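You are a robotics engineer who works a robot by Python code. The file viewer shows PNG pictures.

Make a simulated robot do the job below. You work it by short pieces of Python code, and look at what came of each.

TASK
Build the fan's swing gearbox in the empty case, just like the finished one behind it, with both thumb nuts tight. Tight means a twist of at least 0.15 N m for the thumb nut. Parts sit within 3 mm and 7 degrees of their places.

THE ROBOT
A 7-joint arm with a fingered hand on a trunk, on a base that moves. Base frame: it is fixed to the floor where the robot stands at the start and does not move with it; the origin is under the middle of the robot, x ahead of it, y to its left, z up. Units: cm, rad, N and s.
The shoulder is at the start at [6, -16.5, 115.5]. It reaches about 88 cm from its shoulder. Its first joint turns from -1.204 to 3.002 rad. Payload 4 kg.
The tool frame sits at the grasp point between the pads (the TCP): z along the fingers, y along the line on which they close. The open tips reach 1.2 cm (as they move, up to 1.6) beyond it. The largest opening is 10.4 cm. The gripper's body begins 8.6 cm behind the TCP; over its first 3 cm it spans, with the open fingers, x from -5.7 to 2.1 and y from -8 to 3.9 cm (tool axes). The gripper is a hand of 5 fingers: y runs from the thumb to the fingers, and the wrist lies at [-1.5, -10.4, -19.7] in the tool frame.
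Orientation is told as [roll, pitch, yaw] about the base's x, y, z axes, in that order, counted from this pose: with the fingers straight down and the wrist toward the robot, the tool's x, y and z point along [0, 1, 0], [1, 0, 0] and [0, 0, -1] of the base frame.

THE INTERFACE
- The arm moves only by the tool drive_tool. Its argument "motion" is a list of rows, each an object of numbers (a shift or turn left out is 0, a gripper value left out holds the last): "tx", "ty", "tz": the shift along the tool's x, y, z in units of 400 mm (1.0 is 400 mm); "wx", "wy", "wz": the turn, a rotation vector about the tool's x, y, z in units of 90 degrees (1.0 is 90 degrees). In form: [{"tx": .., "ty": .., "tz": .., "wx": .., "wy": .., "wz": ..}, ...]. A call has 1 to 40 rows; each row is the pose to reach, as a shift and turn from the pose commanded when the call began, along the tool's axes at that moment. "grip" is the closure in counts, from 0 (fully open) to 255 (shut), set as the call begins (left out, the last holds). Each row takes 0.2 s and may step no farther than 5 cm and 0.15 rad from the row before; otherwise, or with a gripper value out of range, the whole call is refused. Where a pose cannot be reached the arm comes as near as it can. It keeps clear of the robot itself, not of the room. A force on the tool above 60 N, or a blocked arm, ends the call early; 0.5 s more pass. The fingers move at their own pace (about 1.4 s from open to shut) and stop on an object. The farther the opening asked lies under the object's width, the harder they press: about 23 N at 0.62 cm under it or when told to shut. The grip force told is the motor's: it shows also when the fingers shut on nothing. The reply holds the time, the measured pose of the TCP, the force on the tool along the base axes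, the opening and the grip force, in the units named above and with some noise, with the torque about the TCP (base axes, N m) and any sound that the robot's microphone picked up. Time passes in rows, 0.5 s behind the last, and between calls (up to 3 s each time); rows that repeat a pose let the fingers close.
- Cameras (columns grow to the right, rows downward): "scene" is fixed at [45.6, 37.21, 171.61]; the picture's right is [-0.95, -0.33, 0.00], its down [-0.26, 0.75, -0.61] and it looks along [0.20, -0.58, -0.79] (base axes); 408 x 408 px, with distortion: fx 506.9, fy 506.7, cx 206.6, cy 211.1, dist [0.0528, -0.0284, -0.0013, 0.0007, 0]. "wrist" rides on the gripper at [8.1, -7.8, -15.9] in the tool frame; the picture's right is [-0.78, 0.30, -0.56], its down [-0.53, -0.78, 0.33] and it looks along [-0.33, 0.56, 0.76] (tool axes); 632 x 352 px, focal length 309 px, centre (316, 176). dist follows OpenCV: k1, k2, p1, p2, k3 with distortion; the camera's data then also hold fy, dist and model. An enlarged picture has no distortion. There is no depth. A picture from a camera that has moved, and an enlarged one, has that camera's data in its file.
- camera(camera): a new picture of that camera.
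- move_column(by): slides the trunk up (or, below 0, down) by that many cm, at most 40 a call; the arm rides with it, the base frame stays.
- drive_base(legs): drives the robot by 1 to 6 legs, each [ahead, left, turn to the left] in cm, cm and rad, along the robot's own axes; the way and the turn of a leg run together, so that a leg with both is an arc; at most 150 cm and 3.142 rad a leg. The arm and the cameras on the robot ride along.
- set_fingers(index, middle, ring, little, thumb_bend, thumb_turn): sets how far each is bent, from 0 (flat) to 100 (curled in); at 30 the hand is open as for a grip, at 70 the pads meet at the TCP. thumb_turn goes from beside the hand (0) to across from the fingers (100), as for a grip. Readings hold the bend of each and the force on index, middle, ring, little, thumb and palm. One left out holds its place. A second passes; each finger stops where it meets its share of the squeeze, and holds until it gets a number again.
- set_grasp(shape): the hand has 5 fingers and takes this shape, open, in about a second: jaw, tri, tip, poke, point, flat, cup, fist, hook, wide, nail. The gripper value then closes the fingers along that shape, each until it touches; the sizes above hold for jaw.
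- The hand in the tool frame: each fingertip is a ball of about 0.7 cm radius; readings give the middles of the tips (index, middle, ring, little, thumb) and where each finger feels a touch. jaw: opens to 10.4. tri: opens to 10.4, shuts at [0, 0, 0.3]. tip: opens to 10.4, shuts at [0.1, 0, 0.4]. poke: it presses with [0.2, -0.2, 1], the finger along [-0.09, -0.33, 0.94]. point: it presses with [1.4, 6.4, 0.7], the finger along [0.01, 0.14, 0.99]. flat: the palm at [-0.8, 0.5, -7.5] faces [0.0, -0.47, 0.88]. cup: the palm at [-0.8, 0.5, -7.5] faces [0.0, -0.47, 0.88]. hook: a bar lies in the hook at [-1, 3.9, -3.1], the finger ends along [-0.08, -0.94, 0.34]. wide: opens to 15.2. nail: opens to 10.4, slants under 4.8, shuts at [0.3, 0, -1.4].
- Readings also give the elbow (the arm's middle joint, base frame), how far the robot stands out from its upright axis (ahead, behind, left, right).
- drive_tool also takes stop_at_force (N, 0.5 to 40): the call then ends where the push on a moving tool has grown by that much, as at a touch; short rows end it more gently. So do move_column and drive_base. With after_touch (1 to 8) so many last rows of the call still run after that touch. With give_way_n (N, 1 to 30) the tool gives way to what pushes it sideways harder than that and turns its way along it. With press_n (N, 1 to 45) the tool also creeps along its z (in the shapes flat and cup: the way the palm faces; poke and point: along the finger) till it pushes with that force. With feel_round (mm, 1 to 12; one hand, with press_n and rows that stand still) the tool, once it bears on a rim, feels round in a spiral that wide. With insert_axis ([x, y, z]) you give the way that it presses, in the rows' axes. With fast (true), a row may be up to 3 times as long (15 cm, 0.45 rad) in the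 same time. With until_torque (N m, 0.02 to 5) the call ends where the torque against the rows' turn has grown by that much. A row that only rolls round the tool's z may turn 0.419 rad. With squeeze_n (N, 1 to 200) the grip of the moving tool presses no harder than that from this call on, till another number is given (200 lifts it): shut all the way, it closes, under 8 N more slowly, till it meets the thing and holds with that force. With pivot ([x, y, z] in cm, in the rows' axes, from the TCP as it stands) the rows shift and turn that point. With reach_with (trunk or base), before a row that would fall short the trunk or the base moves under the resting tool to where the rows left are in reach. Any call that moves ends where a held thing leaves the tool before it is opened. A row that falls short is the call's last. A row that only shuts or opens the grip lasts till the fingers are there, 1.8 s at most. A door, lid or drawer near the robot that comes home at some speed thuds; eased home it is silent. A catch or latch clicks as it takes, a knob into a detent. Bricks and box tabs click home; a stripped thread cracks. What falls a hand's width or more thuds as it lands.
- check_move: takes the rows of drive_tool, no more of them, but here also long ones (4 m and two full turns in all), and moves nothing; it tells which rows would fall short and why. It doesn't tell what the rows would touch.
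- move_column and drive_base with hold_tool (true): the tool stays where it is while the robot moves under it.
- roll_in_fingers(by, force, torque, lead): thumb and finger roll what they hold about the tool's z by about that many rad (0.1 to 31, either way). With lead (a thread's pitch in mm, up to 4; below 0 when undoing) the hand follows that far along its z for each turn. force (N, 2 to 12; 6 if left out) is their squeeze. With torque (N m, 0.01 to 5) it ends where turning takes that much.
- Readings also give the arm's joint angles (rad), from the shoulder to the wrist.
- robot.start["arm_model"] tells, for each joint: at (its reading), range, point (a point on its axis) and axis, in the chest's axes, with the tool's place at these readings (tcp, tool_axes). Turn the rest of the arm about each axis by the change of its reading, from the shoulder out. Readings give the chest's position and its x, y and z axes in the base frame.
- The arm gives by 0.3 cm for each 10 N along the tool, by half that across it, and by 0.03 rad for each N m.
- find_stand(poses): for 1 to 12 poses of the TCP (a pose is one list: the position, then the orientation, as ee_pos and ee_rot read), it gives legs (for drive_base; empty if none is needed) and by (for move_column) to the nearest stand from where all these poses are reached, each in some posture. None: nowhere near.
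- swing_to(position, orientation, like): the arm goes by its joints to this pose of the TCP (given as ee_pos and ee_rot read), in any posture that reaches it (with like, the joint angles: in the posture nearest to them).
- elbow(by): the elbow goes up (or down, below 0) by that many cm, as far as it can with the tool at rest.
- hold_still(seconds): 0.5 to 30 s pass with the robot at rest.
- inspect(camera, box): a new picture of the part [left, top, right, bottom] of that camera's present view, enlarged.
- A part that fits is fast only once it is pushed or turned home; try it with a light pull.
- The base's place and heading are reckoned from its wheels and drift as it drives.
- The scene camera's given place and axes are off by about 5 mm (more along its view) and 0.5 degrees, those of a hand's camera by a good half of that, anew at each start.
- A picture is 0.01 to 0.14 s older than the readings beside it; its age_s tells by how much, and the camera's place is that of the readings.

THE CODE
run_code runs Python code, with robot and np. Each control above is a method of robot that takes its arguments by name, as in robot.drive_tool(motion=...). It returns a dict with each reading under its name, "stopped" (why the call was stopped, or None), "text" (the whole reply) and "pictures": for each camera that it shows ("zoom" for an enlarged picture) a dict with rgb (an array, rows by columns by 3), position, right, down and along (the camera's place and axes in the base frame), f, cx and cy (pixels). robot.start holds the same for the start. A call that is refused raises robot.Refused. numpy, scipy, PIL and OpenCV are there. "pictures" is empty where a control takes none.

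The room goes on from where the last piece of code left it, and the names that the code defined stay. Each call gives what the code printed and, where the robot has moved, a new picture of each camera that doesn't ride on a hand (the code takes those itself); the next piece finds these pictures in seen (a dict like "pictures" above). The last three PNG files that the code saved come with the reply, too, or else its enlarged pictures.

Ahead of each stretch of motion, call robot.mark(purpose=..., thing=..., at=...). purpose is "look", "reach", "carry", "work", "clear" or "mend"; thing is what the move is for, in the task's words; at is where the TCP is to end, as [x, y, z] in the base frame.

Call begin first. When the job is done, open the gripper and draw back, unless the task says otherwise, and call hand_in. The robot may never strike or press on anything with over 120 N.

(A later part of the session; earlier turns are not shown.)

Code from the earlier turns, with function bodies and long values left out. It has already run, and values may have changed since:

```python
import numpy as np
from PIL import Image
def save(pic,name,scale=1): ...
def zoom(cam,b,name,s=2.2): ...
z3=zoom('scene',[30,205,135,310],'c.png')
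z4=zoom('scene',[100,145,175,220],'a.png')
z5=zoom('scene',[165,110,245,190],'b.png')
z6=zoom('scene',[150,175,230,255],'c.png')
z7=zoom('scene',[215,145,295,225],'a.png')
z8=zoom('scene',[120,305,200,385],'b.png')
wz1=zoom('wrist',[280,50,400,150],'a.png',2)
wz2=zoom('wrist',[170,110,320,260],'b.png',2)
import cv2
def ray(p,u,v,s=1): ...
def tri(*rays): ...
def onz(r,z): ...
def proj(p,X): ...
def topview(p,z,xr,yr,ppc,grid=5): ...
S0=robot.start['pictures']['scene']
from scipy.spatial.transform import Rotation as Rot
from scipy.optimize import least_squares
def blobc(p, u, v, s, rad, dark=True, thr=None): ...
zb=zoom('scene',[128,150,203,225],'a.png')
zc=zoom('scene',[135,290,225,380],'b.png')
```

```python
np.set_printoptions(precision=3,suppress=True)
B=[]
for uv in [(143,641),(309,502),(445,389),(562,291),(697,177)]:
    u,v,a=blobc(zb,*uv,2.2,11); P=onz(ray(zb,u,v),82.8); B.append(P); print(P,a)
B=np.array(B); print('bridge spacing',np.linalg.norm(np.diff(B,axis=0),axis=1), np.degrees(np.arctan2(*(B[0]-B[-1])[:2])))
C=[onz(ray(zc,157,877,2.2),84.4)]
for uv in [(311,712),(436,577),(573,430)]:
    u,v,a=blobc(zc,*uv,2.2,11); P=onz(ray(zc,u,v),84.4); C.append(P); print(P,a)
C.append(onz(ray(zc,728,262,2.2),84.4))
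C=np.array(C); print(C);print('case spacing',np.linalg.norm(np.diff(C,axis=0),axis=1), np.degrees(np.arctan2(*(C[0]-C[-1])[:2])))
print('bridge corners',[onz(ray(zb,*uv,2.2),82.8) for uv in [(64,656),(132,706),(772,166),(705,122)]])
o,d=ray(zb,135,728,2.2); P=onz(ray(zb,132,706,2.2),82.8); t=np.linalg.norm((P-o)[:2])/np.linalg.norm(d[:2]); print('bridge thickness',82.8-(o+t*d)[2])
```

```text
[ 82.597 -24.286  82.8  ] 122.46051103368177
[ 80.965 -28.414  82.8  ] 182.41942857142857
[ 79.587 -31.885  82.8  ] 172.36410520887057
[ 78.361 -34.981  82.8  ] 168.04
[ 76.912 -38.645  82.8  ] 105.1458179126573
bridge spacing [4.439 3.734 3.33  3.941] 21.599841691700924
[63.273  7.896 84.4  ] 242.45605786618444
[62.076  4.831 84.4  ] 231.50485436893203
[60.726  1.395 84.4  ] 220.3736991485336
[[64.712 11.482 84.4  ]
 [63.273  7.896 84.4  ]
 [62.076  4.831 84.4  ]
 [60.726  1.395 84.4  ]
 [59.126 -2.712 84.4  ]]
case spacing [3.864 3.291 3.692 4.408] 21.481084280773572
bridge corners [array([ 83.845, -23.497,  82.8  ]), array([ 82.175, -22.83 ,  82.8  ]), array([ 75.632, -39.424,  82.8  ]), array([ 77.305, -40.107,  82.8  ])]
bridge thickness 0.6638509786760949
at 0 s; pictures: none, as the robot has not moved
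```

```python
TH=np.radians(-21.5); U=np.array([np.cos(TH),np.sin(TH),0]); V=np.array([-np.sin(TH),np.cos(TH),0])
uvz=lambda P:np.array([P@U,P@V,P[2]])
zd=zoom('scene',[290,290,408,408],'a.png')
r=robot.inspect(camera='wrist',box=[60,130,330,352]); wz4=r['pictures']['zoom']; save(wz4,'b.png',2)
for uv in [(860,860),(1000,965)]:
    print('skirt bottom',uvz(onz(ray(S0,*uv,2.5),0)))
AM=robot.start['arm_model']
Q0=np.array(AM['at']);PT=np.array(AM['point']);AX=np.array(AM['axis']);AX/=np.linalg.norm(AX,axis=1)[:,None]
RNG=np.array(AM['range']);T0=np.array(AM['tcp']);R0=np.array(AM['tool_axes']).T
R0=Rot.from_matrix(R0).as_matrix()
def fk(q):
    R=np.eye(3);t=np.zeros(3);pts=[]
    for i in range(7):
        pts.append(R@PT[i]+t)
        Ri=Rot.from_rotvec(AX[i]*(q[i]-Q0[i])).as_matrix(); ti=PT[i]-Ri@PT[i]
        t=R@ti+t;R=R@Ri
    return R@T0+t,R@R0,np.array(pts)
RD=np.array([[0,1,0],[1,0,0],[0,0,-1.]]).T
def Rof(rpy): return Rot.from_euler('xyz',rpy).as_matrix()@RD
def rpyof(R): return Rot.from_matrix(R@RD.T).as_euler('xyz')
print(fk(Q0)); print(R0.T@(PT[5]-T0), R0.T@AX[6])
```

```text
skirt bottom [ 39.127 -35.226   0.   ]
skirt bottom [ 17.418 -34.639  -0.   ]
(array([43.92,  5.99, -0.8 ]), array([[ 0.   ,  1.   ,  0.004],
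       [ 1.   , -0.   , -0.002],
       [-0.002,  0.004, -1.   ]]), array([[  5.7 ,  -9.34,   0.02],
       [  5.7 , -16.34,   0.03],
       [ 15.22, -19.48,   1.94],
       [ 37.81, -25.05,   7.31],
       [ 37.67, -15.49,  11.49],
       [ 33.4 ,   4.52,  18.89],
       [ 36.72,   4.51,  14.51]]))
[ -1.504 -10.437 -19.732] [-0.     0.602  0.799]
at 0 s; pictures: a.png, b.png
```

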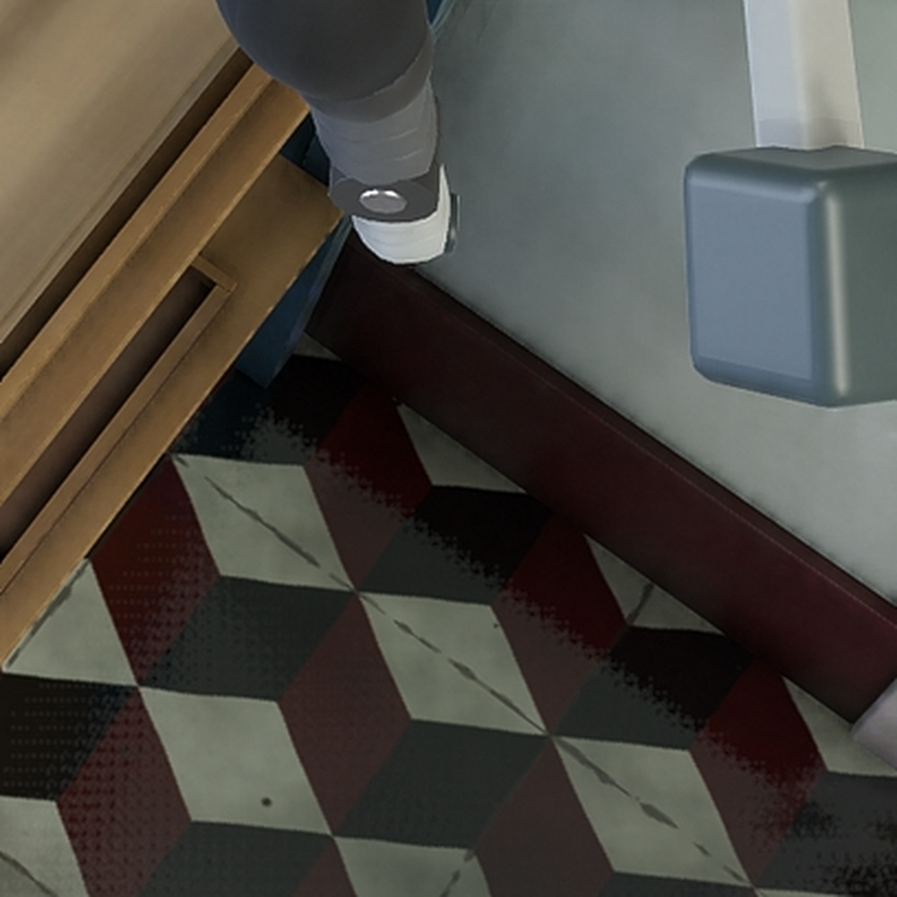

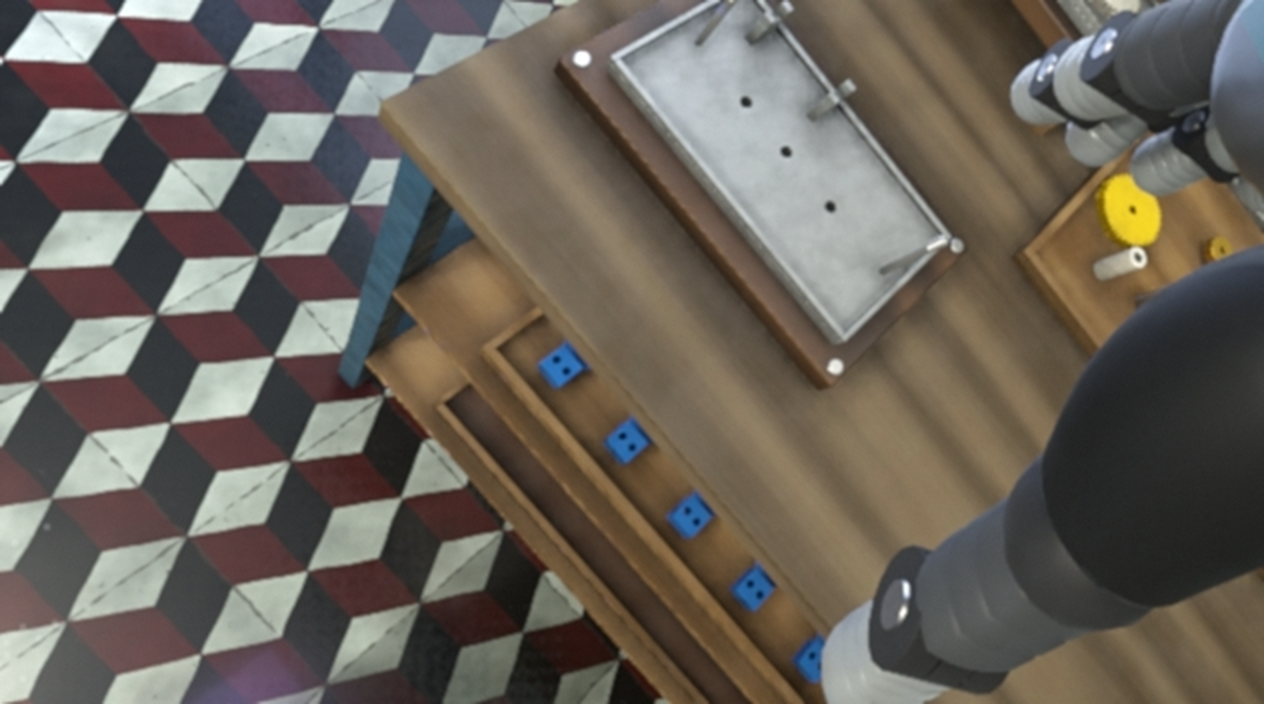

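```python
def uz(r):
    o,d=r; return np.array([o@U,0,o[2]]), np.array([d@U,0,d[2]])/np.hypot(d@U,d[2])
print('shelf1',tri(uz(ray(zd,0,440,2.2)),uz(ray(wz4,393,293,2))))
print('shelf2',tri(uz(ray(zd,0,668,2.2)),uz(ray(wz4,366,360,2))))
print('leg foot',uvz(onz(ray(wz4,350,387,2),0)),uvz(onz(ray(zd,266,386,2.2),0)))
for n,uv in dict(s1=(393,293),s2=(366,360)).items():
    o,d=ray(wz4,*uv,2)
    for v in (36,38,40): t=(v-o@V)/(d@V); print(n,uvz(o+t*d))
print('skirt',uvz(onz(ray(zd,306,330,2.2),0)),uvz(onz(ray(zd,850,722,2.2),0)))
ZT=82.1
def upright(p,top,bot,wpx,s=2.2,z0=ZT):
    # top centre px, lowest (nearest) silhouette px of the foot, width px
    r=ray(p,*bot,s); Pb=onz(r,z0); dist=(Pb-r[0])@np.array(p['along']); D=wpx/s/p['f']*dist
    dh=r[1][:2]/np.linalg.norm(r[1][:2]); return Pb,D,dh
def meas(n,p,top,bot,wpx,Db=None,z0=ZT):
    Pb,D,dh=upright(p,top,bot,wpx,z0=z0)
    c=Pb[:2]+dh*(Db or D)/2
    o,d=ray(p,*top,2.2); t=((c-o[:2])@d[:2])/(d[:2]@d[:2]); P=o+t*d
    D=wpx/2.2/p['f']*((P-o)@np.array(p['along']))
    print(f'{n:10s} xy {P[:2]} uv {uvz(P)[:2]} h {P[2]-ZT:.2f} D {D:.2f}'); return P
PP={}
PP['yellow']=meas('yellow',z6,(216,694),(220,837),270)
PP['wsleeve']=meas('wsleeve',z6,(442,703),(447,838),72)
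PP['spacerA']=meas('spacerA',z6,(535,520),(539,687),73)
PP['nutA']=meas('nutA',z6,(296,349),(298,419),105)
PP['white']=meas('white',z7,(630,213),(622,342),268)
PP['spacerB']=meas('spacerB',z7,(406,435),(392,606),72)
PP['nutB']=meas('nutB',z7,(276,463),(272,531),103)
PP['green']=meas('green',z7,(367,646),(358,753),67)
PP['red']=meas('red',z5,(436,203),(437,312),98,Db=1.3)
PP['orange']=meas('orange',z5,(675,166),(673,235),116)
PP['spring']=meas('spring',z5,(674,346),(671,415),56)
PP['teal']=meas('teal',z5,(625,574),(622,668),152)
PP['blue']=meas('blue',z5,(335,754),(338,862),214,z0=ZT+1)
PP['brass']=meas('brass',z4,(719,267),(725,324),70)
PP['black']=meas('black',z4,(329,552),(336,616),74)
for i,(t,b) in enumerate([((186,443),(231,648)),((388,285),(424,491)),((582,133),(610,342))]):
    Pb=onz(ray(z4,*b,2.2),ZT+1.2); o,d=ray(z4,*t,2.2); tt=((Pb[:2]-o[:2])@d[:2])/(d[:2]@d[:2]); P=o+tt*d; print('shaft',Pb,P,uvz(P)); PP[f'shaft{i}']=P
for n,a,b,p in [('block h',(235,710),(238,753),z4)]:
    Pb=onz(ray(p,*b,2.2),ZT);o,d=ray(p,*a,2.2); tt=((Pb[:2]-o[:2])@d[:2])/(d[:2]@d[:2]); print(n,(o+tt*d)[2]-ZT)
print('worm ends',[uvz(onz(ray(z5,*uv,2.2),ZT+1.3)) for uv in [(75,522),(302,342)]])
print('teal pin',uvz(onz(ray(z5,576,560,2.2),PP['teal'][2]))-uvz(PP['teal']))
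print('case',[uvz(c) for c in C])
```

```text
shelf1 (array([52.93 ,  0.   , -0.964]), [9.237055564881302e-13, 9.237055564881302e-13])
shelf2 (array([ 47.78 ,   0.   , -10.479]), [8.242295734817162e-13, 8.135714324453147e-13])
leg foot [43.581 38.066  0.   ] [ 44.881 -31.842   0.   ]
s1 [42.012 36.    59.07 ]
s1 [44.675 38.    44.429]
s1 [47.337 40.    29.788]
s2 [41.795 36.    34.5  ]
s2 [44.413 38.    14.822]
s2 [47.031 40.    -4.855]
skirt [ 44.961 -35.434   0.   ] [ 16.763 -35.295   0.   ]
yellow     xy [ 72.996 -17.837] uv [74.454 10.157] h 1.04 D 5.09
wsleeve    xy [ 68.251 -17.485] uv [69.91   8.745] h 3.48 D 1.32
spacerA    xy [ 67.791 -21.303] uv [70.882  5.025] h 4.44 D 1.36
nutA       xy [ 74.592 -26.133] uv [78.98   3.024] h 0.92 D 2.08
white      xy [ 57.939 -45.278] uv [ 70.502 -20.893] h 0.93 D 5.66
spacerB    xy [ 60.11  -34.829] uv [ 68.692 -10.375] h 4.45 D 1.41
nutB       xy [ 63.011 -36.239] uv [ 71.909 -10.624] h 0.91 D 2.10
green      xy [ 59.656 -30.962] uv [66.853 -6.944] h 2.57 D 1.31
red        xy [ 76.409 -49.858] uv [ 89.365 -18.385] h 2.68 D 2.16
orange     xy [ 72.342 -54.565] uv [ 87.307 -24.255] h 0.88 D 2.62
spring     xy [ 70.436 -48.492] uv [ 83.308 -19.303] h 1.50 D 1.22
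teal       xy [ 69.429 -41.988] uv [ 79.986 -13.62 ] h 1.18 D 3.22
blue       xy [ 73.301 -34.677] uv [80.91  -5.399] h 1.85 D 4.38
brass      xy [ 82.395 -35.722] uv [89.754 -3.038] h 0.91 D 1.38
black      xy [ 86.554 -26.449] uv [90.225  7.114] h 1.05 D 1.40
shaft [ 87.245 -23.616  83.3  ] [ 87.25  -23.612  89.151] [89.833 10.008 89.151]
shaft [ 85.403 -28.313  83.3  ] [ 85.412 -28.307  89.118] [89.843  4.966 89.118]
shaft [ 83.531 -32.971  83.3  ] [ 83.543 -32.964  89.148] [89.812 -0.052 89.148]
block h 1.2569577333876794
worm ends [array([89.781, -7.076, 83.4  ]), array([ 89.697, -14.268,  83.4  ])]
teal pin [1.048 0.364 0.   ]
case [array([56.001, 34.4  , 84.4  ]), array([55.977, 30.537, 84.4  ]), array([55.986, 27.246, 84.4  ]), array([55.989, 23.554, 84.4  ]), array([56.006, 19.147, 84.4  ])]
at 0 s; pictures: none, as the robot has not moved
```

```python
def W(u,v,z): return u*U+v*V+np.array([0,0,z])
def Ryaw(deg,pitch=0,roll=0):  # yaw relative to the bench; pitch/roll about the hand's own horizontal axes
    return Rot.from_euler('xyz',[np.radians(roll),np.radians(pitch),TH+np.radians(deg)]).as_matrix()@RD
MID=RNG.mean(1);HALF=(RNG[:,1]-RNG[:,0])/2
def ik(p,R,q0,wm=0.3):
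    def f(q):
        t,Rr,_=fk(q)
        return np.r_[(t-p),Rot.from_matrix(Rr@R.T).as_rotvec()*30,wm*((q-MID)/HALF)**3,0.05*(q-q0)]
    s=least_squares(f,np.clip(q0,RNG[:,0]+.02,RNG[:,1]-.02),bounds=(RNG[:,0]+.01,RNG[:,1]-.01),max_nfev=40)
    return s.x,np.linalg.norm(s.fun[:6])
def tochest(st,P,R):
    ub,vb,h,z=st; Rb=Rot.from_euler('z',TH+np.radians(h)).as_matrix(); c=W(ub,vb,z)
    return Rb.T@(P-c),Rb.T@R,Rb,c
def test(st,poses,q=None):
    q=Q0.copy() if q is None else q
    for n,(u,v,z,yaw) in poses:
        p,R,Rb,c=tochest(st,W(u,v,z),Ryaw(yaw)); q,e=ik(p,R,q); el=Rb@fk(q)[2][3]+c
        print(f'{n:8s} yaw {yaw:4.0f} err {e:.2f} q',np.round(q,2),'margin %.2f'%np.min(np.minimum(q-RNG[:,0],RNG[:,1]-q)),'elbow',np.round(uvz(el),0))
    return q
poses=[('studL',(56,34.4,90,0)),('h1',(56,30.5,85,0)),('studR',(56,19,90,0)),('yellow',(74.5,10,83,0)),('shaft0',(89.8,10,88,0)),('black',(90.2,7,83,20)),('brass',(89.8,-3,83,0)),('worm',(89.8,-10.7,83,0)),('red',(89.4,-18.4,84,-10)),('orange',(87.3,-24.3,83,-15)),('white',(70.5,-21,83,0)),('green',(67,-7,84,0))]
for st in [(14,14,0,115.5)]:
    print(st); test(st,poses)
    q=test(st,[('br',(60,24,98,y)) for y in range(0,181,30)])
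    q=test(st,[('br',(60,24,98,y)) for y in range(0,-181,-30)])
st=(14,14,0,135)
q=test(st,[('br',(56,27,92,y)) for y in range(0,181,30)])
q=test(st,[('br',(56,27,92,y)) for y in range(0,-181,-30)])
```

```text
(14, 14, 0, 115.5)
studL    yaw    0 err 0.00 q [ 1.74 -0.12 -1.88  1.8  -2.09  1.46 -1.11] margin 0.28 elbow [ 53.   4. 121.]
h1       yaw    0 err 0.00 q [ 1.65 -0.03 -1.97  1.89 -2.23  1.44 -1.06] margin 0.37 elbow [ 54.   1. 117.]
studR    yaw    0 err 0.00 q [ 1.8   0.32 -1.98  2.22 -2.22  1.42 -1.11] margin 0.30 elbow [ 52. -11. 122.]
yellow   yaw    0 err 0.00 q [ 1.47  0.55 -1.82  1.66 -2.35  1.08 -1.74] margin 0.51 elbow [ 50. -18. 112.]
shaft0   yaw    0 err 0.00 q [ 1.52  0.25 -1.75  0.9  -1.97  0.91 -2.29] margin 0.65 elbow [ 53.  -9. 113.]
black    yaw   20 err 0.01 q [ 1.39  0.3  -1.66  0.77 -1.7   0.72 -2.95] margin 0.05 elbow [ 52. -11. 110.]
brass    yaw    0 err 0.00 q [ 1.43  0.47 -1.74  0.91 -1.91  0.75 -2.49] margin 0.51 elbow [ 51. -16. 111.]
worm     yaw    0 err 0.01 q [ 1.41  0.57 -1.69  0.85 -1.79  0.71 -2.71] margin 0.29 elbow [ 49. -19. 110.]
red      yaw  -10 err 0.00 q [ 1.41  0.64 -1.68  0.8  -1.82  0.74 -2.65] margin 0.35 elbow [ 48. -21. 111.]
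orange   yaw  -15 err 0.00 q [ 1.39  0.74 -1.67  0.82 -1.83  0.73 -2.62] margin 0.38 elbow [ 46. -24. 111.]
white    yaw    0 err 0.00 q [ 1.26  1.26 -1.57  1.69 -2.1   0.74 -2.47] margin 0.53 elbow [ 32. -34. 112.]
green    yaw    0 err 0.00 q [ 1.22  1.11 -1.53  1.99 -2.4   1.04 -2.03] margin 0.46 elbow [ 36. -32. 110.]
br       yaw    0 err 0.00 q [ 1.93  0.23 -1.84  2.01 -1.97  1.39 -1.29] margin 0.51 elbow [ 51.  -8. 127.]
br       yaw   30 err 0.00 q [ 1.8   0.41 -1.74  2.05 -2.03  1.15 -1.87] margin 0.46 elbow [ 51. -14. 123.]
br       yaw   60 err 0.01 q [ 1.82  0.5  -1.78  1.96 -1.71  0.82 -2.61] margin 0.39 elbow [ 50. -17. 123.]
br       yaw   90 err 6.81 q [ 1.91  0.45 -1.91  2.01 -1.57  0.63 -2.99] margin 0.01 elbow [ 50. -15. 125.]
br       yaw  120 err 1.29 q [ 2.27  0.01 -2.56  1.56 -2.85 -0.9  -1.87] margin 0.01 elbow [ 47.  -2. 136.]
br       yaw  150 err 5.07 q [ 2.25 -0.12 -2.56  1.4  -2.85 -1.22 -2.2 ] margin 0.01 elbow [ 47.   3. 135.]
br       yaw  180 err 9.93 q [ 2.35 -0.28 -2.56  1.4  -2.85 -1.38 -2.54] margin 0.01 elbow [ 44.   8. 137.]
br       yaw    0 err 0.00 q [ 1.93  0.23 -1.84  2.01 -1.97  1.39 -1.29] margin 0.51 elbow [ 51.  -8. 127.]
br       yaw  -30 err 0.00 q [ 2.05  0.03 -1.94  1.85 -1.69  1.53 -0.85] margin 0.43 elbow [ 50.  -1. 131.]
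br       yaw  -60 err 0.00 q [ 2.06 -0.11 -1.99  1.62 -1.39  1.68 -0.53] margin 0.29 elbow [ 50.   3. 131.]
br       yaw  -90 err 0.01 q [ 2.01 -0.18 -2.03  1.38 -1.14  1.81 -0.22] margin 0.20 elbow [ 50.   6. 129.]
br       yaw -120 err 0.01 q [ 1.93 -0.19 -2.03  1.18 -0.92  1.9   0.14] margin 0.11 elbow [ 51.   6. 126.]
br       yaw -150 err 0.01 q [ 1.85 -0.12 -1.97  1.08 -0.76  1.89  0.58] margin 0.12 elbow [ 52.   4. 124.]
br       yaw -180 err 0.00 q [ 1.78  0.02 -1.86  1.13 -0.69  1.74  1.06] margin 0.27 elbow [ 53.  -1. 122.]
br       yaw    0 err 0.00 q [ 1.32  0.06 -2.07  1.78 -2.58  1.4  -1.08] margin 0.28 elbow [ 52.  -3. 126.]
br       yaw   30 err 0.01 q [ 1.2   0.27 -1.93  1.85 -2.74  1.1  -1.67] margin 0.12 elbow [ 51. -10. 122.]
br       yaw   60 err 0.00 q [ 1.2   0.37 -1.88  1.79 -2.48  0.71 -2.36] margin 0.38 elbow [ 50. -13. 123.]
br       yaw   90 err 0.01 q [ 1.71  0.   -2.55  1.63 -2.35 -0.08 -2.29] margin 0.02 elbow [ 54.  -1. 138.]
br       yaw  120 err 3.48 q [ 1.69 -0.03 -2.56  1.5  -2.85 -0.42 -2.18] margin 0.01 elbow [ 54.  -0. 137.]
br       yaw  150 err 10.39 q [ 1.75 -0.11 -2.56  1.5  -2.85 -0.6  -2.48] margin 0.01 elbow [ 53.   3. 140.]
br       yaw  180 err 16.40 q [ 2.07 -0.39 -2.56  1.66 -2.85 -0.68 -2.65] margin 0.01 elbow [ 48.  12. 149.]
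br       yaw    0 err 0.00 q [ 1.32  0.06 -2.07  1.78 -2.58  1.4  -1.08] margin 0.28 elbow [ 52.  -3. 126.]
br       yaw  -30 err 0.00 q [ 1.34 -0.11 -2.08  1.62 -2.28  1.6  -0.67] margin 0.29 elbow [ 52.   3. 126.]
br       yaw  -60 err 0.00 q [ 1.32 -0.22 -2.05  1.39 -1.99  1.72 -0.35] margin 0.19 elbow [ 51.   7. 126.]
br       yaw  -90 err 0.01 q [ 1.29 -0.28 -2.    1.14 -1.73  1.79 -0.07] margin 0.13 elbow [ 50.   9. 125.]
br       yaw -120 err 0.01 q [ 1.25 -0.29 -1.94  0.93 -1.51  1.8   0.23] margin 0.12 elbow [ 50.   9. 124.]
br       yaw -150 err 0.01 q [ 1.23 -0.23 -1.86  0.85 -1.33  1.74  0.59] margin 0.17 elbow [ 50.   7. 124.]
br       yaw -180 err 0.00 q [ 1.2  -0.09 -1.76  0.94 -1.22  1.57  1.  ] margin 0.31 elbow [ 51.   3. 123.]
at 0 s; pictures: none, as the robot has not moved
```

```python
ze=zoom('scene',[370,360,408,398],'a.png',1.5)
for z in (10,20,30,40,50): print(z,onz(ray(zd,850,730,2.2),z))
poses=[('studL',(56,34.4,90,0)),('h1',(56,30.5,85,0)),('studR',(56,19,90,0)),('yellow',(74.5,10,83,0)),('shaft0',(89.8,10,88,0)),('shaft2',(89.8,0,88,0)),('black',(90.2,7,83,15)),('brass',(89.8,-3,83,0)),('worm',(89.8,-10.7,83,0)),('red',(89.4,-18.4,84,-20)),('orange',(87.3,-24.3,83,-25)),('white',(70.5,-21,83,-35)),('green',(67,-7,84,-20))]
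for st in [(9,15,21.5,115.5),(12,16,10,115.5)]:
    print(st); test(st,poses)
    q=test(st,[('br',(56,27,92,y)) for y in range(0,-181,-30)])
fs=robot.find_stand(poses=[list(W(*p[:3]))+list(rpyof(Ryaw(p[3]))) for n,p in poses[:12]]); print(fs['text'])
```

```text
10 [  5.128 -34.203  10.   ]
20 [  7.632 -29.784  20.   ]
30 [ 10.136 -25.366  30.   ]
40 [ 12.641 -20.947  40.   ]
50 [ 15.145 -16.528  50.   ]
(9, 15, 21.5, 115.5)
studL    yaw    0 err 0.00 q [ 1.77  0.36 -1.97  1.95 -2.11  1.47 -1.08] margin 0.54 elbow [ 54.   4. 121.]
h1       yaw    0 err 0.00 q [ 1.66  0.46 -2.02  2.02 -2.28  1.45 -1.04] margin 0.50 elbow [ 54.   1. 118.]
studR    yaw    0 err 0.01 q [ 1.66  0.89 -1.9   2.31 -2.32  1.53 -1.25] margin 0.20 elbow [ 51. -13. 117.]
yellow   yaw    0 err 0.00 q [ 1.34  1.04 -1.65  1.72 -2.38  1.07 -1.81] margin 0.49 elbow [ 48. -18. 111.]
shaft0   yaw    0 err 0.00 q [ 1.49  0.74 -1.69  0.99 -1.99  0.9  -2.31] margin 0.69 elbow [ 53.  -8. 113.]
shaft2   yaw    0 err 0.00 q [ 1.47  0.92 -1.66  1.01 -1.91  0.84 -2.5 ] margin 0.50 elbow [ 50. -14. 113.]
black    yaw   15 err 0.01 q [ 1.37  0.77 -1.63  0.87 -1.75  0.7  -2.82] margin 0.18 elbow [ 52. -10. 110.]
brass    yaw    0 err 0.00 q [ 1.37  0.92 -1.65  0.93 -1.87  0.73 -2.57] margin 0.44 elbow [ 50. -14. 111.]
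worm     yaw    0 err 0.01 q [ 1.31  0.99 -1.56  0.83 -1.72  0.7  -2.83] margin 0.17 elbow [ 49. -16. 110.]
red      yaw  -20 err 0.00 q [ 1.34  1.03 -1.6   0.77 -1.88  0.77 -2.48] margin 0.52 elbow [ 48. -18. 111.]
orange   yaw  -25 err 0.00 q [ 1.29  1.11 -1.57  0.76 -1.87  0.75 -2.48] margin 0.52 elbow [ 46. -20. 111.]
white    yaw  -35 err 0.00 q [ 0.79  1.58 -1.18  1.71 -2.32  1.   -1.68] margin 0.54 elbow [ 34. -29. 115.]
green    yaw  -20 err 0.00 q [ 0.82  1.48 -1.16  2.01 -2.45  1.17 -1.64] margin 0.42 elbow [ 36. -28. 113.]
br       yaw    0 err 0.00 q [ 1.8   0.6  -1.95  2.16 -2.15  1.51 -1.13] margin 0.36 elbow [ 53.  -4. 121.]
br       yaw  -30 err 0.00 q [ 1.94  0.37 -2.1   2.   -1.81  1.58 -0.65] margin 0.42 elbow [ 53.   3. 126.]
br       yaw  -60 err 0.00 q [ 1.96  0.24 -2.15  1.79 -1.48  1.66 -0.32] margin 0.35 elbow [ 52.   7. 127.]
br       yaw  -90 err 0.00 q [ 1.91  0.2  -2.16  1.57 -1.2   1.73 -0.02] margin 0.27 elbow [ 52.   9. 126.]
br       yaw -120 err 0.00 q [ 1.84  0.24 -2.11  1.41 -0.99  1.78  0.32] margin 0.23 elbow [ 53.   8. 124.]
br       yaw -150 err 0.00 q [ 1.76  0.34 -2.01  1.34 -0.86  1.74  0.73] margin 0.26 elbow [ 54.   5. 121.]
br       yaw -180 err 0.00 q [ 1.66  0.5  -1.84  1.38 -0.84  1.6   1.18] margin 0.40 elbow [ 54.  -0. 118.]
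(12, 16, 10, 115.5)
studL    yaw    0 err 0.00 q [ 1.78  0.12 -1.95  1.92 -2.09  1.45 -1.06] margin 0.52 elbow [ 54.   4. 122.]
h1       yaw    0 err 0.00 q [ 1.68  0.21 -2.03  1.99 -2.25  1.43 -1.01] margin 0.52 elbow [ 54.   1. 119.]
studR    yaw    0 err 0.01 q [ 1.74  0.63 -1.96  2.3  -2.29  1.48 -1.18] margin 0.21 elbow [ 52. -12. 120.]
yellow   yaw    0 err 0.00 q [ 1.41  0.82 -1.74  1.72 -2.38  1.08 -1.79] margin 0.48 elbow [ 48. -18. 111.]
shaft0   yaw    0 err 0.00 q [ 1.51  0.52 -1.73  1.   -1.99  0.9  -2.29] margin 0.71 elbow [ 53.  -9. 113.]
shaft2   yaw    0 err 0.00 q [ 1.5   0.71 -1.7   1.03 -1.91  0.84 -2.47] margin 0.53 elbow [ 51. -15. 113.]
black    yaw   15 err 0.01 q [ 1.4   0.56 -1.68  0.88 -1.77  0.71 -2.79] margin 0.22 elbow [ 52. -10. 110.]
brass    yaw    0 err 0.00 q [ 1.41  0.72 -1.71  0.95 -1.89  0.74 -2.53] margin 0.47 elbow [ 50. -15. 111.]
worm     yaw    0 err 0.01 q [ 1.37  0.8  -1.63  0.86 -1.76  0.7  -2.79] margin 0.22 elbow [ 49. -17. 110.]
red      yaw  -20 err 0.00 q [ 1.4   0.84 -1.66  0.81 -1.91  0.79 -2.44] margin 0.56 elbow [ 48. -19. 111.]
orange   yaw  -25 err 0.00 q [ 1.36  0.92 -1.65  0.81 -1.91  0.77 -2.43] margin 0.57 elbow [ 46. -21. 111.]
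white    yaw  -35 err 0.00 q [ 1.1   1.38 -1.42  1.73 -2.38  1.09 -1.73] margin 0.49 elbow [ 34. -30. 112.]
green    yaw  -20 err 0.00 q [ 1.14  1.28 -1.46  2.02 -2.47  1.23 -1.67] margin 0.39 elbow [ 37. -29. 111.]
br       yaw    0 err 0.00 q [ 1.84  0.35 -1.96  2.14 -2.12  1.46 -1.09] margin 0.38 elbow [ 53.  -3. 123.]
br       yaw  -30 err 0.00 q [ 1.95  0.14 -2.05  1.97 -1.78  1.55 -0.64] margin 0.46 elbow [ 52.   4. 127.]
br       yaw  -60 err 0.00 q [ 1.96  0.02 -2.08  1.76 -1.45  1.64 -0.32] margin 0.36 elbow [ 52.   7. 127.]
br       yaw  -90 err 0.00 q [ 1.91 -0.02 -2.09  1.54 -1.18  1.73 -0.02] margin 0.28 elbow [ 52.   9. 126.]
br       yaw -120 err 0.00 q [ 1.84  0.01 -2.07  1.38 -0.97  1.78  0.32] margin 0.23 elbow [ 53.   8. 124.]
br       yaw -150 err 0.00 q [ 1.76  0.11 -1.98  1.31 -0.84  1.74  0.73] margin 0.27 elbow [ 54.   5. 121.]
br       yaw -180 err 0.00 q [ 1.67  0.27 -1.84  1.36 -0.82  1.59  1.18] margin 0.42 elbow [ 54.  -0. 118.]
legs: [[15.0, -7.5, 0.0], [0.0, 0.0, 0.262]]
by: 0.0
at 0 s; pictures: scene, a.png
```

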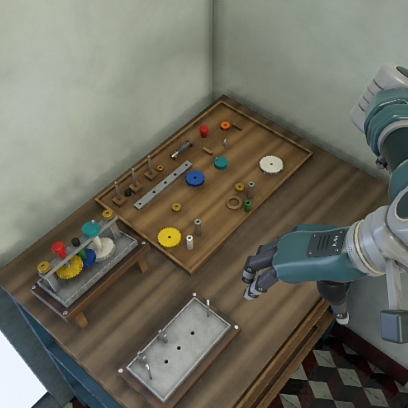

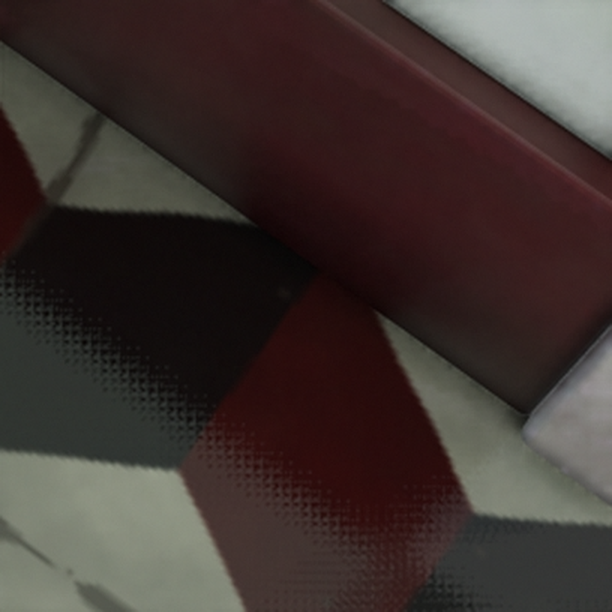

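```python
LOG=[]
def show(r,keys=('ee_pos','ee_rot','force','torque','gripper_width','finger_force','finger forces','stopped')):
    LOG.append({k:v for k,v in r.items() if k!='pictures'})
    global last; last=r
    print(' | '.join(f'{k}: {r.get(k)}' for k in keys))
robot.mark(purpose='reach',thing='first shaft',at=[87.2,-23.6,88.5])
r=robot.drive_base(legs=[[15.6,11.0,0]]); print(r['text'])
r=robot.set_grasp(shape='tip'); print(r['text']); last=r
r=robot.camera(camera='wrist'); w1=r['pictures']['wrist']; save(w1,'a.png',2); print(r['text']); print(r.keys())
```

```text
t: 2.1
ee_pos: [59.98, 17.39, 114.46]
ee_rot: [0.003, 0.001, 0.005]
force: [0.2, -0.6, 1.2]
torque: [-0.01, 0.02, -0.01]
gripper_width: 10.38
finger_force: 0.1
shape: jaw
bend: [30.0, 30.0, 30.0, 30.0, 30.0, 97.0]
finger forces: [0.1, 0.1, 0.0, 0.0, 0.0, 0.1]
fingertips: [[0.66, 5.81, 0.29], [-1.05, 5.85, 0.32], [-2.81, 5.9, -0.05], [-4.33, 5.64, -1.83], [-0.04, -5.85, 0.14]]
joint angles: [1.766, 0.312, -1.15, 1.983, -1.881, 1.972, -1.625]
elbow: [53.69, -13.85, 122.63]
trunk travel left (down, up): [-65.0, 26.0]
robot x, y, heading: [15.37, 11.57, 0.006]
stands out: [52.1, 24.0, 24.0, 32.2]
chest position: [15.73, 11.06, 115.55]
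chest axes: [[1.0, 0.0061, -0.0027], [-0.0061, 1.0, 0.0012], [0.0027, -0.0012, 1.0]]
t: 3.0
ee_pos: [60.0, 17.37, 114.48]
ee_rot: [0.003, 0.001, 0.005]
force: [-1.0, 0.0, 0.7]
torque: [0.0, 0.02, -0.03]
gripper_width: 9.79
finger_force: 0.0
shape: tip
bend: [31.0, 92.0, 93.0, 92.0, 30.0, 97.0]
finger forces: [0.1, 0.0, 0.0, 0.0, 0.0, 0.1]
fingertips: [[0.06, 5.88, 0.23], [-0.9, -0.38, -4.55], [-2.55, -0.72, -5.24], [-3.75, -0.94, -5.5], [-0.04, -5.85, 0.14]]
joint angles: [1.766, 0.312, -1.15, 1.984, -1.881, 1.972, -1.625]
elbow: [53.69, -13.85, 122.63]
trunk travel left (down, up): [-65.0, 26.0]
robot x, y, heading: [15.39, 11.59, 0.006]
stands out: [51.2, 24.0, 24.0, 32.2]
chest position: [15.74, 11.06, 115.55]
chest axes: [[1.0, 0.006, -0.0026], [-0.006, 1.0, 0.0014], [0.0026, -0.0013, 1.0]]
taken
dict_keys(['stopped', 'text', 'taken', 'pictures'])
at 3 s; pictures: scene, a.png
```

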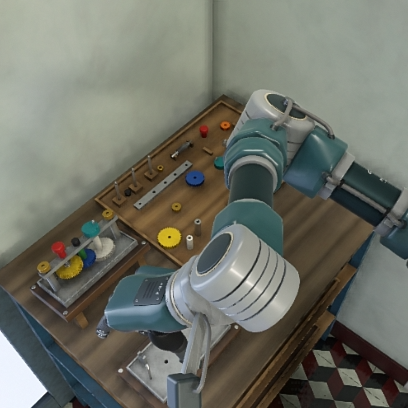

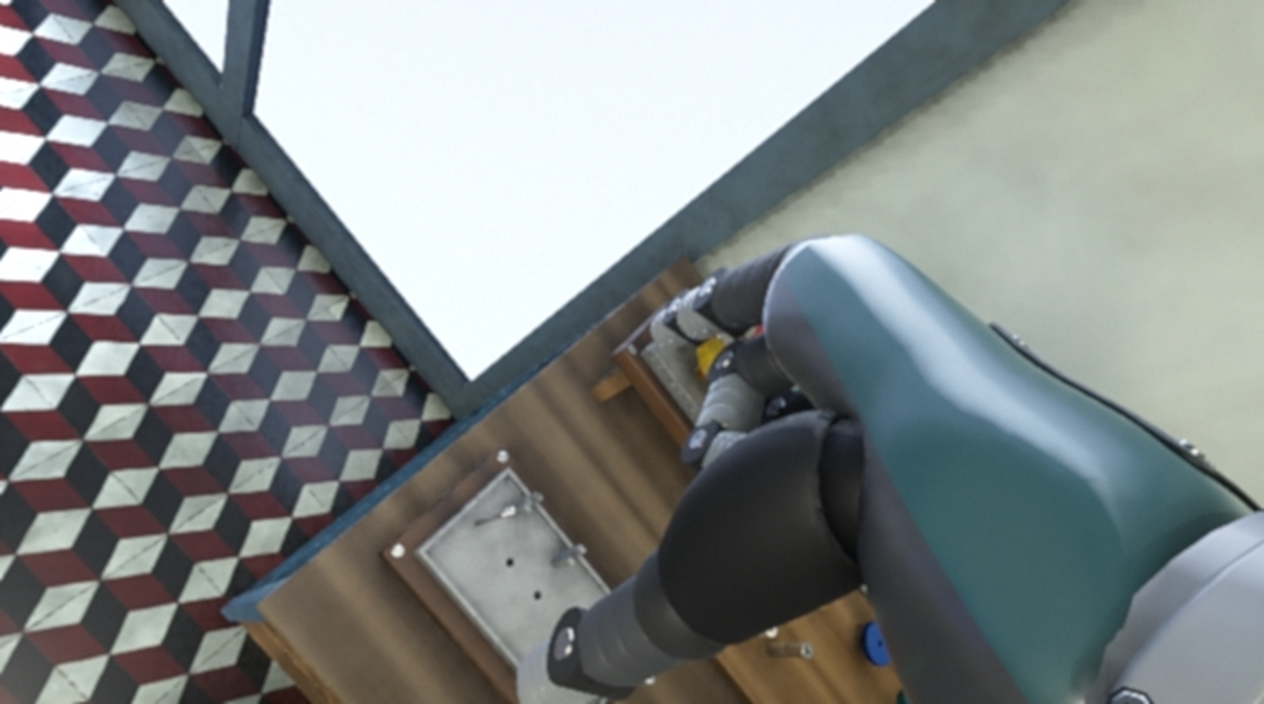

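```python
from scipy.ndimage import map_coordinates, gaussian_filter
def full(cam): return robot.camera(camera=cam)['pictures'][cam]
def look(cam,P,zf=6,ref=None):
    p=ref or (S0 if cam=='scene' else full(cam)); u,v=proj(p,P); H,Wd=p['rgb'].shape[:2]
    w,h=Wd/zf,H/zf; l=int(np.clip(round(u-w/2),0,Wd-w)); t=int(np.clip(round(v-h/2),0,H-h))
    return robot.inspect(camera=cam,box=[l,t,int(l+w),int(t+h)])['pictures']['zoom']
def rect(p,P,half,n=300,ax=None):
    a,b=ax if ax is not None else (U,V)
    g=np.linspace(half,-half,n); A,Bv=np.meshgrid(g,g,indexing='ij')
    X=P+A[...,None]*a+Bv[...,None]*b; uv=proj(p,X).astype(np.float32)
    return cv2.remap(np.ascontiguousarray(p['rgb']),uv[...,0],uv[...,1],cv2.INTER_CUBIC)
def fitcirc(p,P,r,srch=0.5,sign=0,dr=0.15,arc=None,freer=True,ax=None):
    """circle in a plane through P (default level). sign=+1: darker inside, -1: brighter inside, 0: colour edge. returns centre, radius, rms, tile"""
    a,b=ax if ax is not None else (U,V)
    img=gaussian_filter(p['rgb'].astype(float),(0.8,0.8,0))
    def samp(X):
        uv=proj(p,X); return np.stack([map_coordinates(img[...,k],[uv[...,1],uv[...,0]],order=1,mode='nearest') for k in range(3)],-1)
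    th=np.linspace(0,2*np.pi,72,endpoint=False) if arc is None else np.radians(np.linspace(arc[0],arc[1],60))
    E=np.cos(th)[:,None]*a+np.sin(th)[:,None]*b
    px=np.linalg.norm(P-p['position'])/p['f']; e=max(1.3*px,0.02)
    def grad(X,Ed):
        d=samp(X+e*Ed)-samp(X-e*Ed)
        return np.linalg.norm(d,axis=-1) if sign==0 else sign*d.mean(-1)
    c=np.array(P,float)
    if srch>0:
        g=np.arange(-srch,srch+1e-6,max(e,srch/25)); A,Bv=np.meshgrid(g,g); O=A.ravel()[:,None]*a+Bv.ravel()[:,None]*b
        best=-1e9
        for rr in (r*np.array([0.9,1,1.1]) if freer and r<0.6 else [r-0.04,r,r+0.04] if freer else [r]):
            G=grad(c+O[:,None,:]+rr*E[None,::2],E[None,::2]); sc=(np.sign(G)*np.sqrt(np.abs(G))).mean(1); i=sc.argmax()
            if sc[i]>best: best=sc[i];cb=c+O[i];rb=rr
        c=cb;r=rb
    for it in range(3):
        w=dr*r if r<0.6 else 0.09; w=max(w,2*px); ds=np.linspace(-w,w,31)
        G=grad(c+(r+ds)[None,:,None]*E[:,None,:],np.broadcast_to(E[:,None,:],(len(E),31,3)))
        k=G.argmax(1); ok=(k>0)&(k<30)&(G.max(1)>0.25*np.median(G.max(1)))
        Gw=np.clip(G-0.7*G.max(1,keepdims=True),0,None)*(np.abs(np.arange(31)[None]-k[:,None])<8)+1e-9
        rho=r+(Gw*ds).sum(1)/Gw.sum(1)
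        xy=np.stack([rho*np.cos(th),rho*np.sin(th)],1)[ok]
        s=least_squares(lambda x:np.hypot(xy[:,0]-x[0],xy[:,1]-x[1])-(x[2] if freer else r),[0,0,r],loss='cauchy',f_scale=0.6*px)
        c=c+s.x[0]*a+s.x[1]*b; r=s.x[2] if freer else r
    half=max(r*1.6,0.7); t=rect(p,c,half,200,ax=(a,b)); cv2.circle(t,(100*16-8,100*16-8),int(r/half*99.5*16),(255,0,255),1,cv2.LINE_AA,4)
    return c,r,float(np.median(np.abs(s.fun))),t
def tiles(ts,name,ncol=6):
    ts=list(ts); h,w=ts[0].shape[:2]
    while len(ts)%ncol and len(ts)>ncol: ts.append(np.zeros_like(ts[0]))
    Image.fromarray(np.vstack([np.hstack(ts[i:i+ncol]) for i in range(0,len(ts),ncol)])).save(name)
cam=lambda p:{k:v for k,v in p.items() if k!='rgb'}
OBS=[]  # (name, view id, camera data, pixel)
def obs(name,view,p,P,r,**kw):
    c,rr,e,t=fitcirc(p,P,r,**kw); OBS.append((name,view,cam(p),proj(p,c)))
    cv2.putText(t,name,(3,14),0,0.5,(0,255,0),1); print(f'{view} {name:8s} {uvz(c)} r {rr:.3f} e {e:.3f}'); return t
FEAT={'h1':(C[1],0.36,1),'h2':(C[2],0.36,1),'h3':(C[3],0.36,1),'rvBL':(np.array([70.1,11.9,84.1]),0.35,-1),'rvFL':(onz(ray(wz2,343,181,2),84.1),0.35,-1),'rvFR':(onz(ray(wz2,719,636,2),84.1),0.35,-1),'rvBR':(onz(ray(wz2,897,457,2),84.1),0.35,-1)}
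print(cam(w1)); Rr=Rof(last['ee_rot']); print(Rr.T@(w1['position']-last['ee_pos']))
ts=[]
for n in ('h1','h2','h3'): ts.append(obs(n,'S',zc,FEAT[n][0],0.36,sign=1))
ts.append(obs('rvBR','S',zc,FEAT['rvBR'][0],0.35,sign=-1,srch=0.9))
ts.append(obs('rvBL','S',z8,FEAT['rvBL'][0],0.35,sign=-1,srch=0.9,arc=(-170,0)));OBS.pop()
for n,(P,rr,sg) in FEAT.items(): ts.append(obs(n,'w0',wz2,P,rr,sign=sg,srch=0.7))
w1z={}
for n in ('h1','h2','rvBL','rvFL'):
    P,rr,sg=FEAT[n]; w1z[n]=look('wrist',P,ref=w1); ts.append(obs(n,'w1',w1z[n],P,rr,sign=sg,srch=1.3))
tiles(ts,'a.png')
w1t=robot.inspect(camera='wrist',box=[360,280,470,352])['pictures']['zoom']; save(w1t,'b.png',1.5)
```

```text
{'position': array([ 51.91,  25.24, 130.47]), 'right': array([ 0.301, -0.776,  0.554]), 'down': array([-0.775, -0.538, -0.333]), 'along': array([ 0.556, -0.329, -0.763]), 'f': 309.2, 'cx': 316.0, 'cy': 176.0, 'age_s': 0.029}
[  7.958  -8.067 -15.958]
S h1       [55.983 30.531 84.4  ] r 0.340 e 0.004
S h2       [55.991 27.242 84.4  ] r 0.338 e 0.003
S h3       [55.993 23.55  84.4  ] r 0.338 e 0.002
S rvBR     [61.08  17.273 84.1  ] r 0.363 e 0.009
S rvBL     [61.032 36.783 84.1  ] r 0.380 e 0.003
w0 h1       [55.639 30.88  84.4  ] r 0.299 e 0.004
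w0 h2       [55.618 27.543 84.4  ] r 0.300 e 0.003
w0 h3       [55.594 23.804 84.4  ] r 0.297 e 0.004
w0 rvBL     [60.713 37.083 84.1  ] r 0.377 e 0.014
w0 rvFL     [50.276 37.101 84.1  ] r 0.386 e 0.016
w0 rvFR     [50.171 17.405 84.1  ] r 0.380 e 0.008
w0 rvBR     [60.589 17.39  84.1  ] r 0.395 e 0.009
w1 h1       [55.355 30.904 84.4  ] r 0.338 e 0.004
w1 h2       [55.34  27.576 84.4  ] r 0.336 e 0.003
w1 rvBL     [60.476 37.204 84.1  ] r 0.382 e 0.003
w1 rvFL     [50.05  37.226 84.1  ] r 0.376 e 0.005
at 8 s; pictures: a.png, b.png
```

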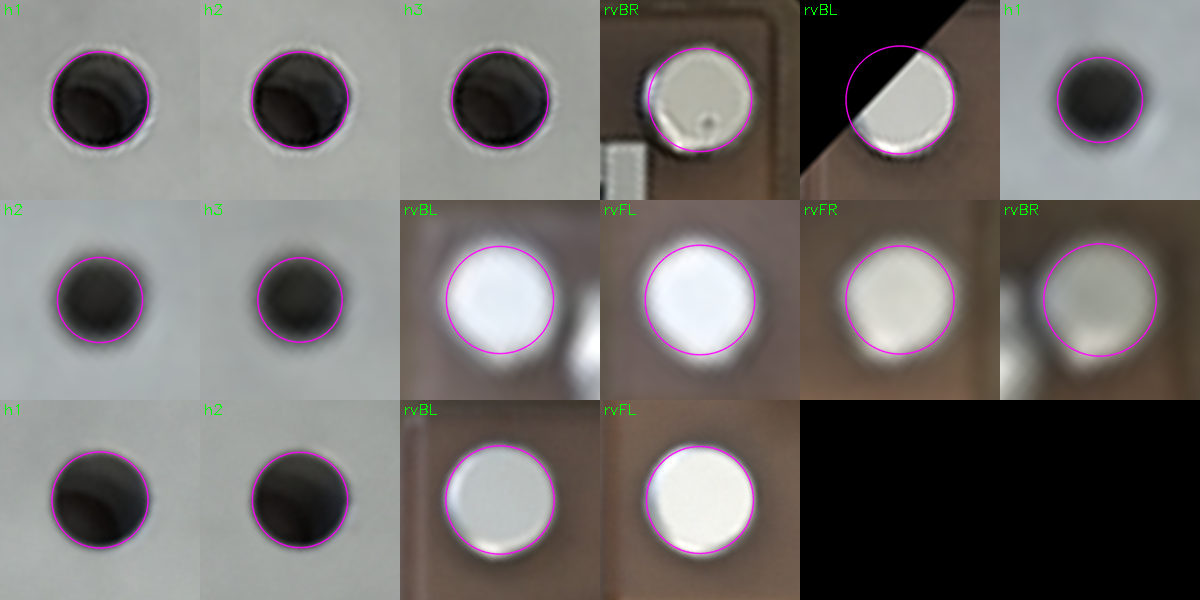

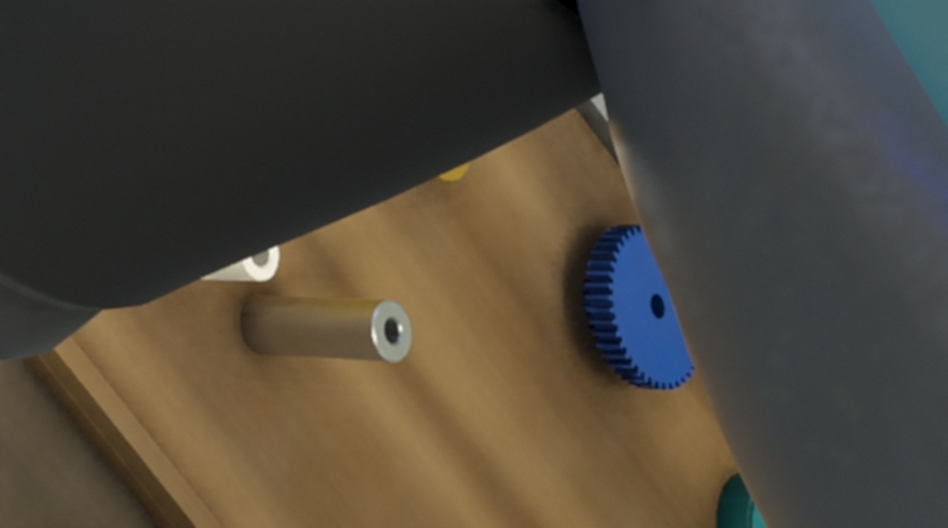

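```python
from scipy.spatial.transform import Slerp
def cur(): return np.array(last['ee_pos'],float),Rof(last['ee_rot'])
def rows_of(poses,p0,R0_):
    out=[]
    for p,R in poses:
        t=R0_.T@(p-p0)/40; w=Rot.from_matrix(R0_.T@R).as_rotvec()/(np.pi/2)
        out.append(dict(tx=float(t[0]),ty=float(t[1]),tz=float(t[2]),wx=float(w[0]),wy=float(w[1]),wz=float(w[2])))
    return out
def path(p0,R0_,wps,R1=None,vmax=4.2,acc=1.3,rc=4.0,wmax=0.12,rspan=(0,1),vend=0.5):
    P=[np.array(p0,float)]+[np.array(w,float) for w in wps]; pts=[P[0]]
    for i in range(1,len(P)-1):
        a,b,c=P[i-1],P[i],P[i+1]; la,lc=np.linalg.norm(b-a),np.linalg.norm(c-b)
        da=min(rc,la*0.5); dc=min(rc,lc*0.5); A=b+(a-b)/max(la,1e-9)*da; Cc=b+(c-b)/max(lc,1e-9)*dc
        for t in np.linspace(0,1,16): pts.append((1-t)**2*A+2*t*(1-t)*b+t*t*Cc)
    pts.append(P[-1]); pts=np.array(pts); s=np.r_[0,np.cumsum(np.linalg.norm(np.diff(pts,axis=0),axis=1)+1e-9)]; L=s[-1]
    R1=R0_ if R1 is None else R1; rv=Rot.from_matrix(R1@R0_.T).as_rotvec(); ang=np.linalg.norm(rv)
    if ang>0.02: vmax=min(vmax,max(L*(rspan[1]-rspan[0])/ang*wmax/1.3,1e-3))
    x=np.linspace(0,L,400); v=np.minimum(vmax,np.minimum(np.sqrt(vend**2+2*acc*x),np.sqrt(vend**2+2*acc*(L-x))))
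    tt=np.r_[0,np.cumsum(np.diff(x)/(0.5*(v[1:]+v[:-1])))]; n=max(1,int(np.ceil(tt[-1])))
    ss=np.interp(np.linspace(0,tt[-1],n+1)[1:],tt,x); out=[]
    for si in ss:
        f=np.clip((si/L-rspan[0])/(rspan[1]-rspan[0]),0,1); f=0.5*f+0.5*f*f*(3-2*f)
        out.append((np.array([np.interp(si,s,pts[:,k]) for k in range(3)]),Rot.from_rotvec(rv*f).as_matrix()@R0_))
    return out
CAMLOG=[]
def state(r):
    global last; last=r; LOG.append({k:v for k,v in r.items() if k!='pictures'})
    p,R=cur(); e=np.degrees(rpyof(R)); e[2]-=np.degrees(TH)
    tp=r['fingertips']
    print(f"uvz {uvz(p)} rpy {np.round(e,1)} F {r['force']} T {r['torque']} w {r['gripper_width']} ff {r['finger_force']} {r['finger forces']} tips {tp[0]} {tp[4]} elbow {np.round(uvz(np.array(r['elbow'])))} q {np.round(r['joint angles'],2)} stop {r['stopped']}")
    std=('t:','ee_pos','ee_rot','force:','torque:','gripper_width','finger_force','shape','bend','finger forces','fingertips','joint angles','elbow','trunk travel','robot x','stands out','chest')
    for l in r['text'].split('\n'):
        if not l.startswith(std): print('   >>',l)
    return r
def go(wps,R1=None,grip=None,check=False,hold=0,pk={},**kw):
    p0,R0_=cur(); poses=path(p0,R0_,wps,R1,**pk); poses+=[poses[-1]]*hold; rows=rows_of(poses,p0,R0_)
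    if check: print(len(rows),robot.check_move(motion=rows)['text']); return
    if grip is not None: kw['grip']=int(grip)
    return state(robot.drive_tool(motion=rows,**kw))
last=[l for l in [r] if 'ee_pos' in l] or None
last=robot.hold_still(seconds=0.5); state(last)
go([W(89.3,10.3,102),W(89.3,10.3,93)],Ryaw(0),check=True)
```

```text
uvz [ 49.459  38.151 114.48 ] rpy [ 0.2  0.1 21.8] F [-0.3, -1.1, 0.2] T [0.0, 0.0, 0.02] w 9.78 ff 0.1 [0.0, 0.1, 0.0, 0.0, 0.1, 0.0] tips [0.06, 5.88, 0.23] [0.05, -5.99, 0.23] elbow [ 55.   7. 123.] q [ 1.77  0.31 -1.15  1.98 -1.88  1.97 -1.62] stop None
   >> mean force: [-0.23, 0.08, 0.1]
17 every row is in reach
fingertips at the last pose, as now bent (base frame): [[92.1, -25.3, 92.9], [86.0, -23.9, 97.8], [85.1, -25.2, 98.7], [84.5, -26.2, 99.3], [81.1, -21.0, 92.9]]
at 11 s; pictures: scene
```

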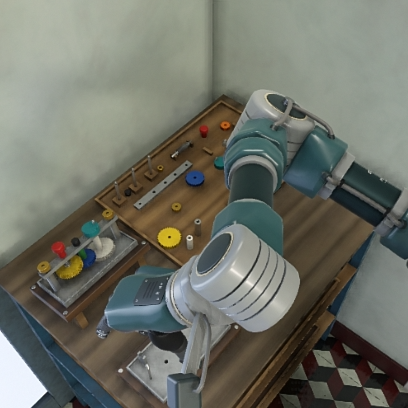

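```python
robot.mark(purpose='reach',thing='first shaft',at=list(W(89.3,10.3,88.4)))
go([W(89.3,10.3,102),W(89.3,10.3,93)],Ryaw(0),grip=175,pk=dict(rc=7))
w2=full('wrist'); save(w2,'a.png',2)
p,R=cur(); print(R.T@(w2['position']-p), R.T@w2['along'],R.T@w2['right'])
```

```text
uvz [89.217 10.208 93.24 ] rpy [ 0.  -0.1  0. ] F [-0.6, -0.1, 0.4] T [-0.02, 0.02, 0.0] w 3.07 ff 0.0 [0.0, 0.0, 0.1, 0.0, 0.0, 0.0] tips [-0.04, 2.31, 0.47] [0.12, -2.41, 0.24] elbow [ 53. -11. 113.] q [ 1.46  0.86 -1.45  1.2  -2.12  1.1  -2.31] stop None
   >> joints allow a turn about the tool's z of: [1.222, -0.349]
[  8.047  -7.88  -15.888] [-0.335  0.556  0.761] [-0.776  0.295 -0.557]
at 15 s; pictures: scene, a.png
```

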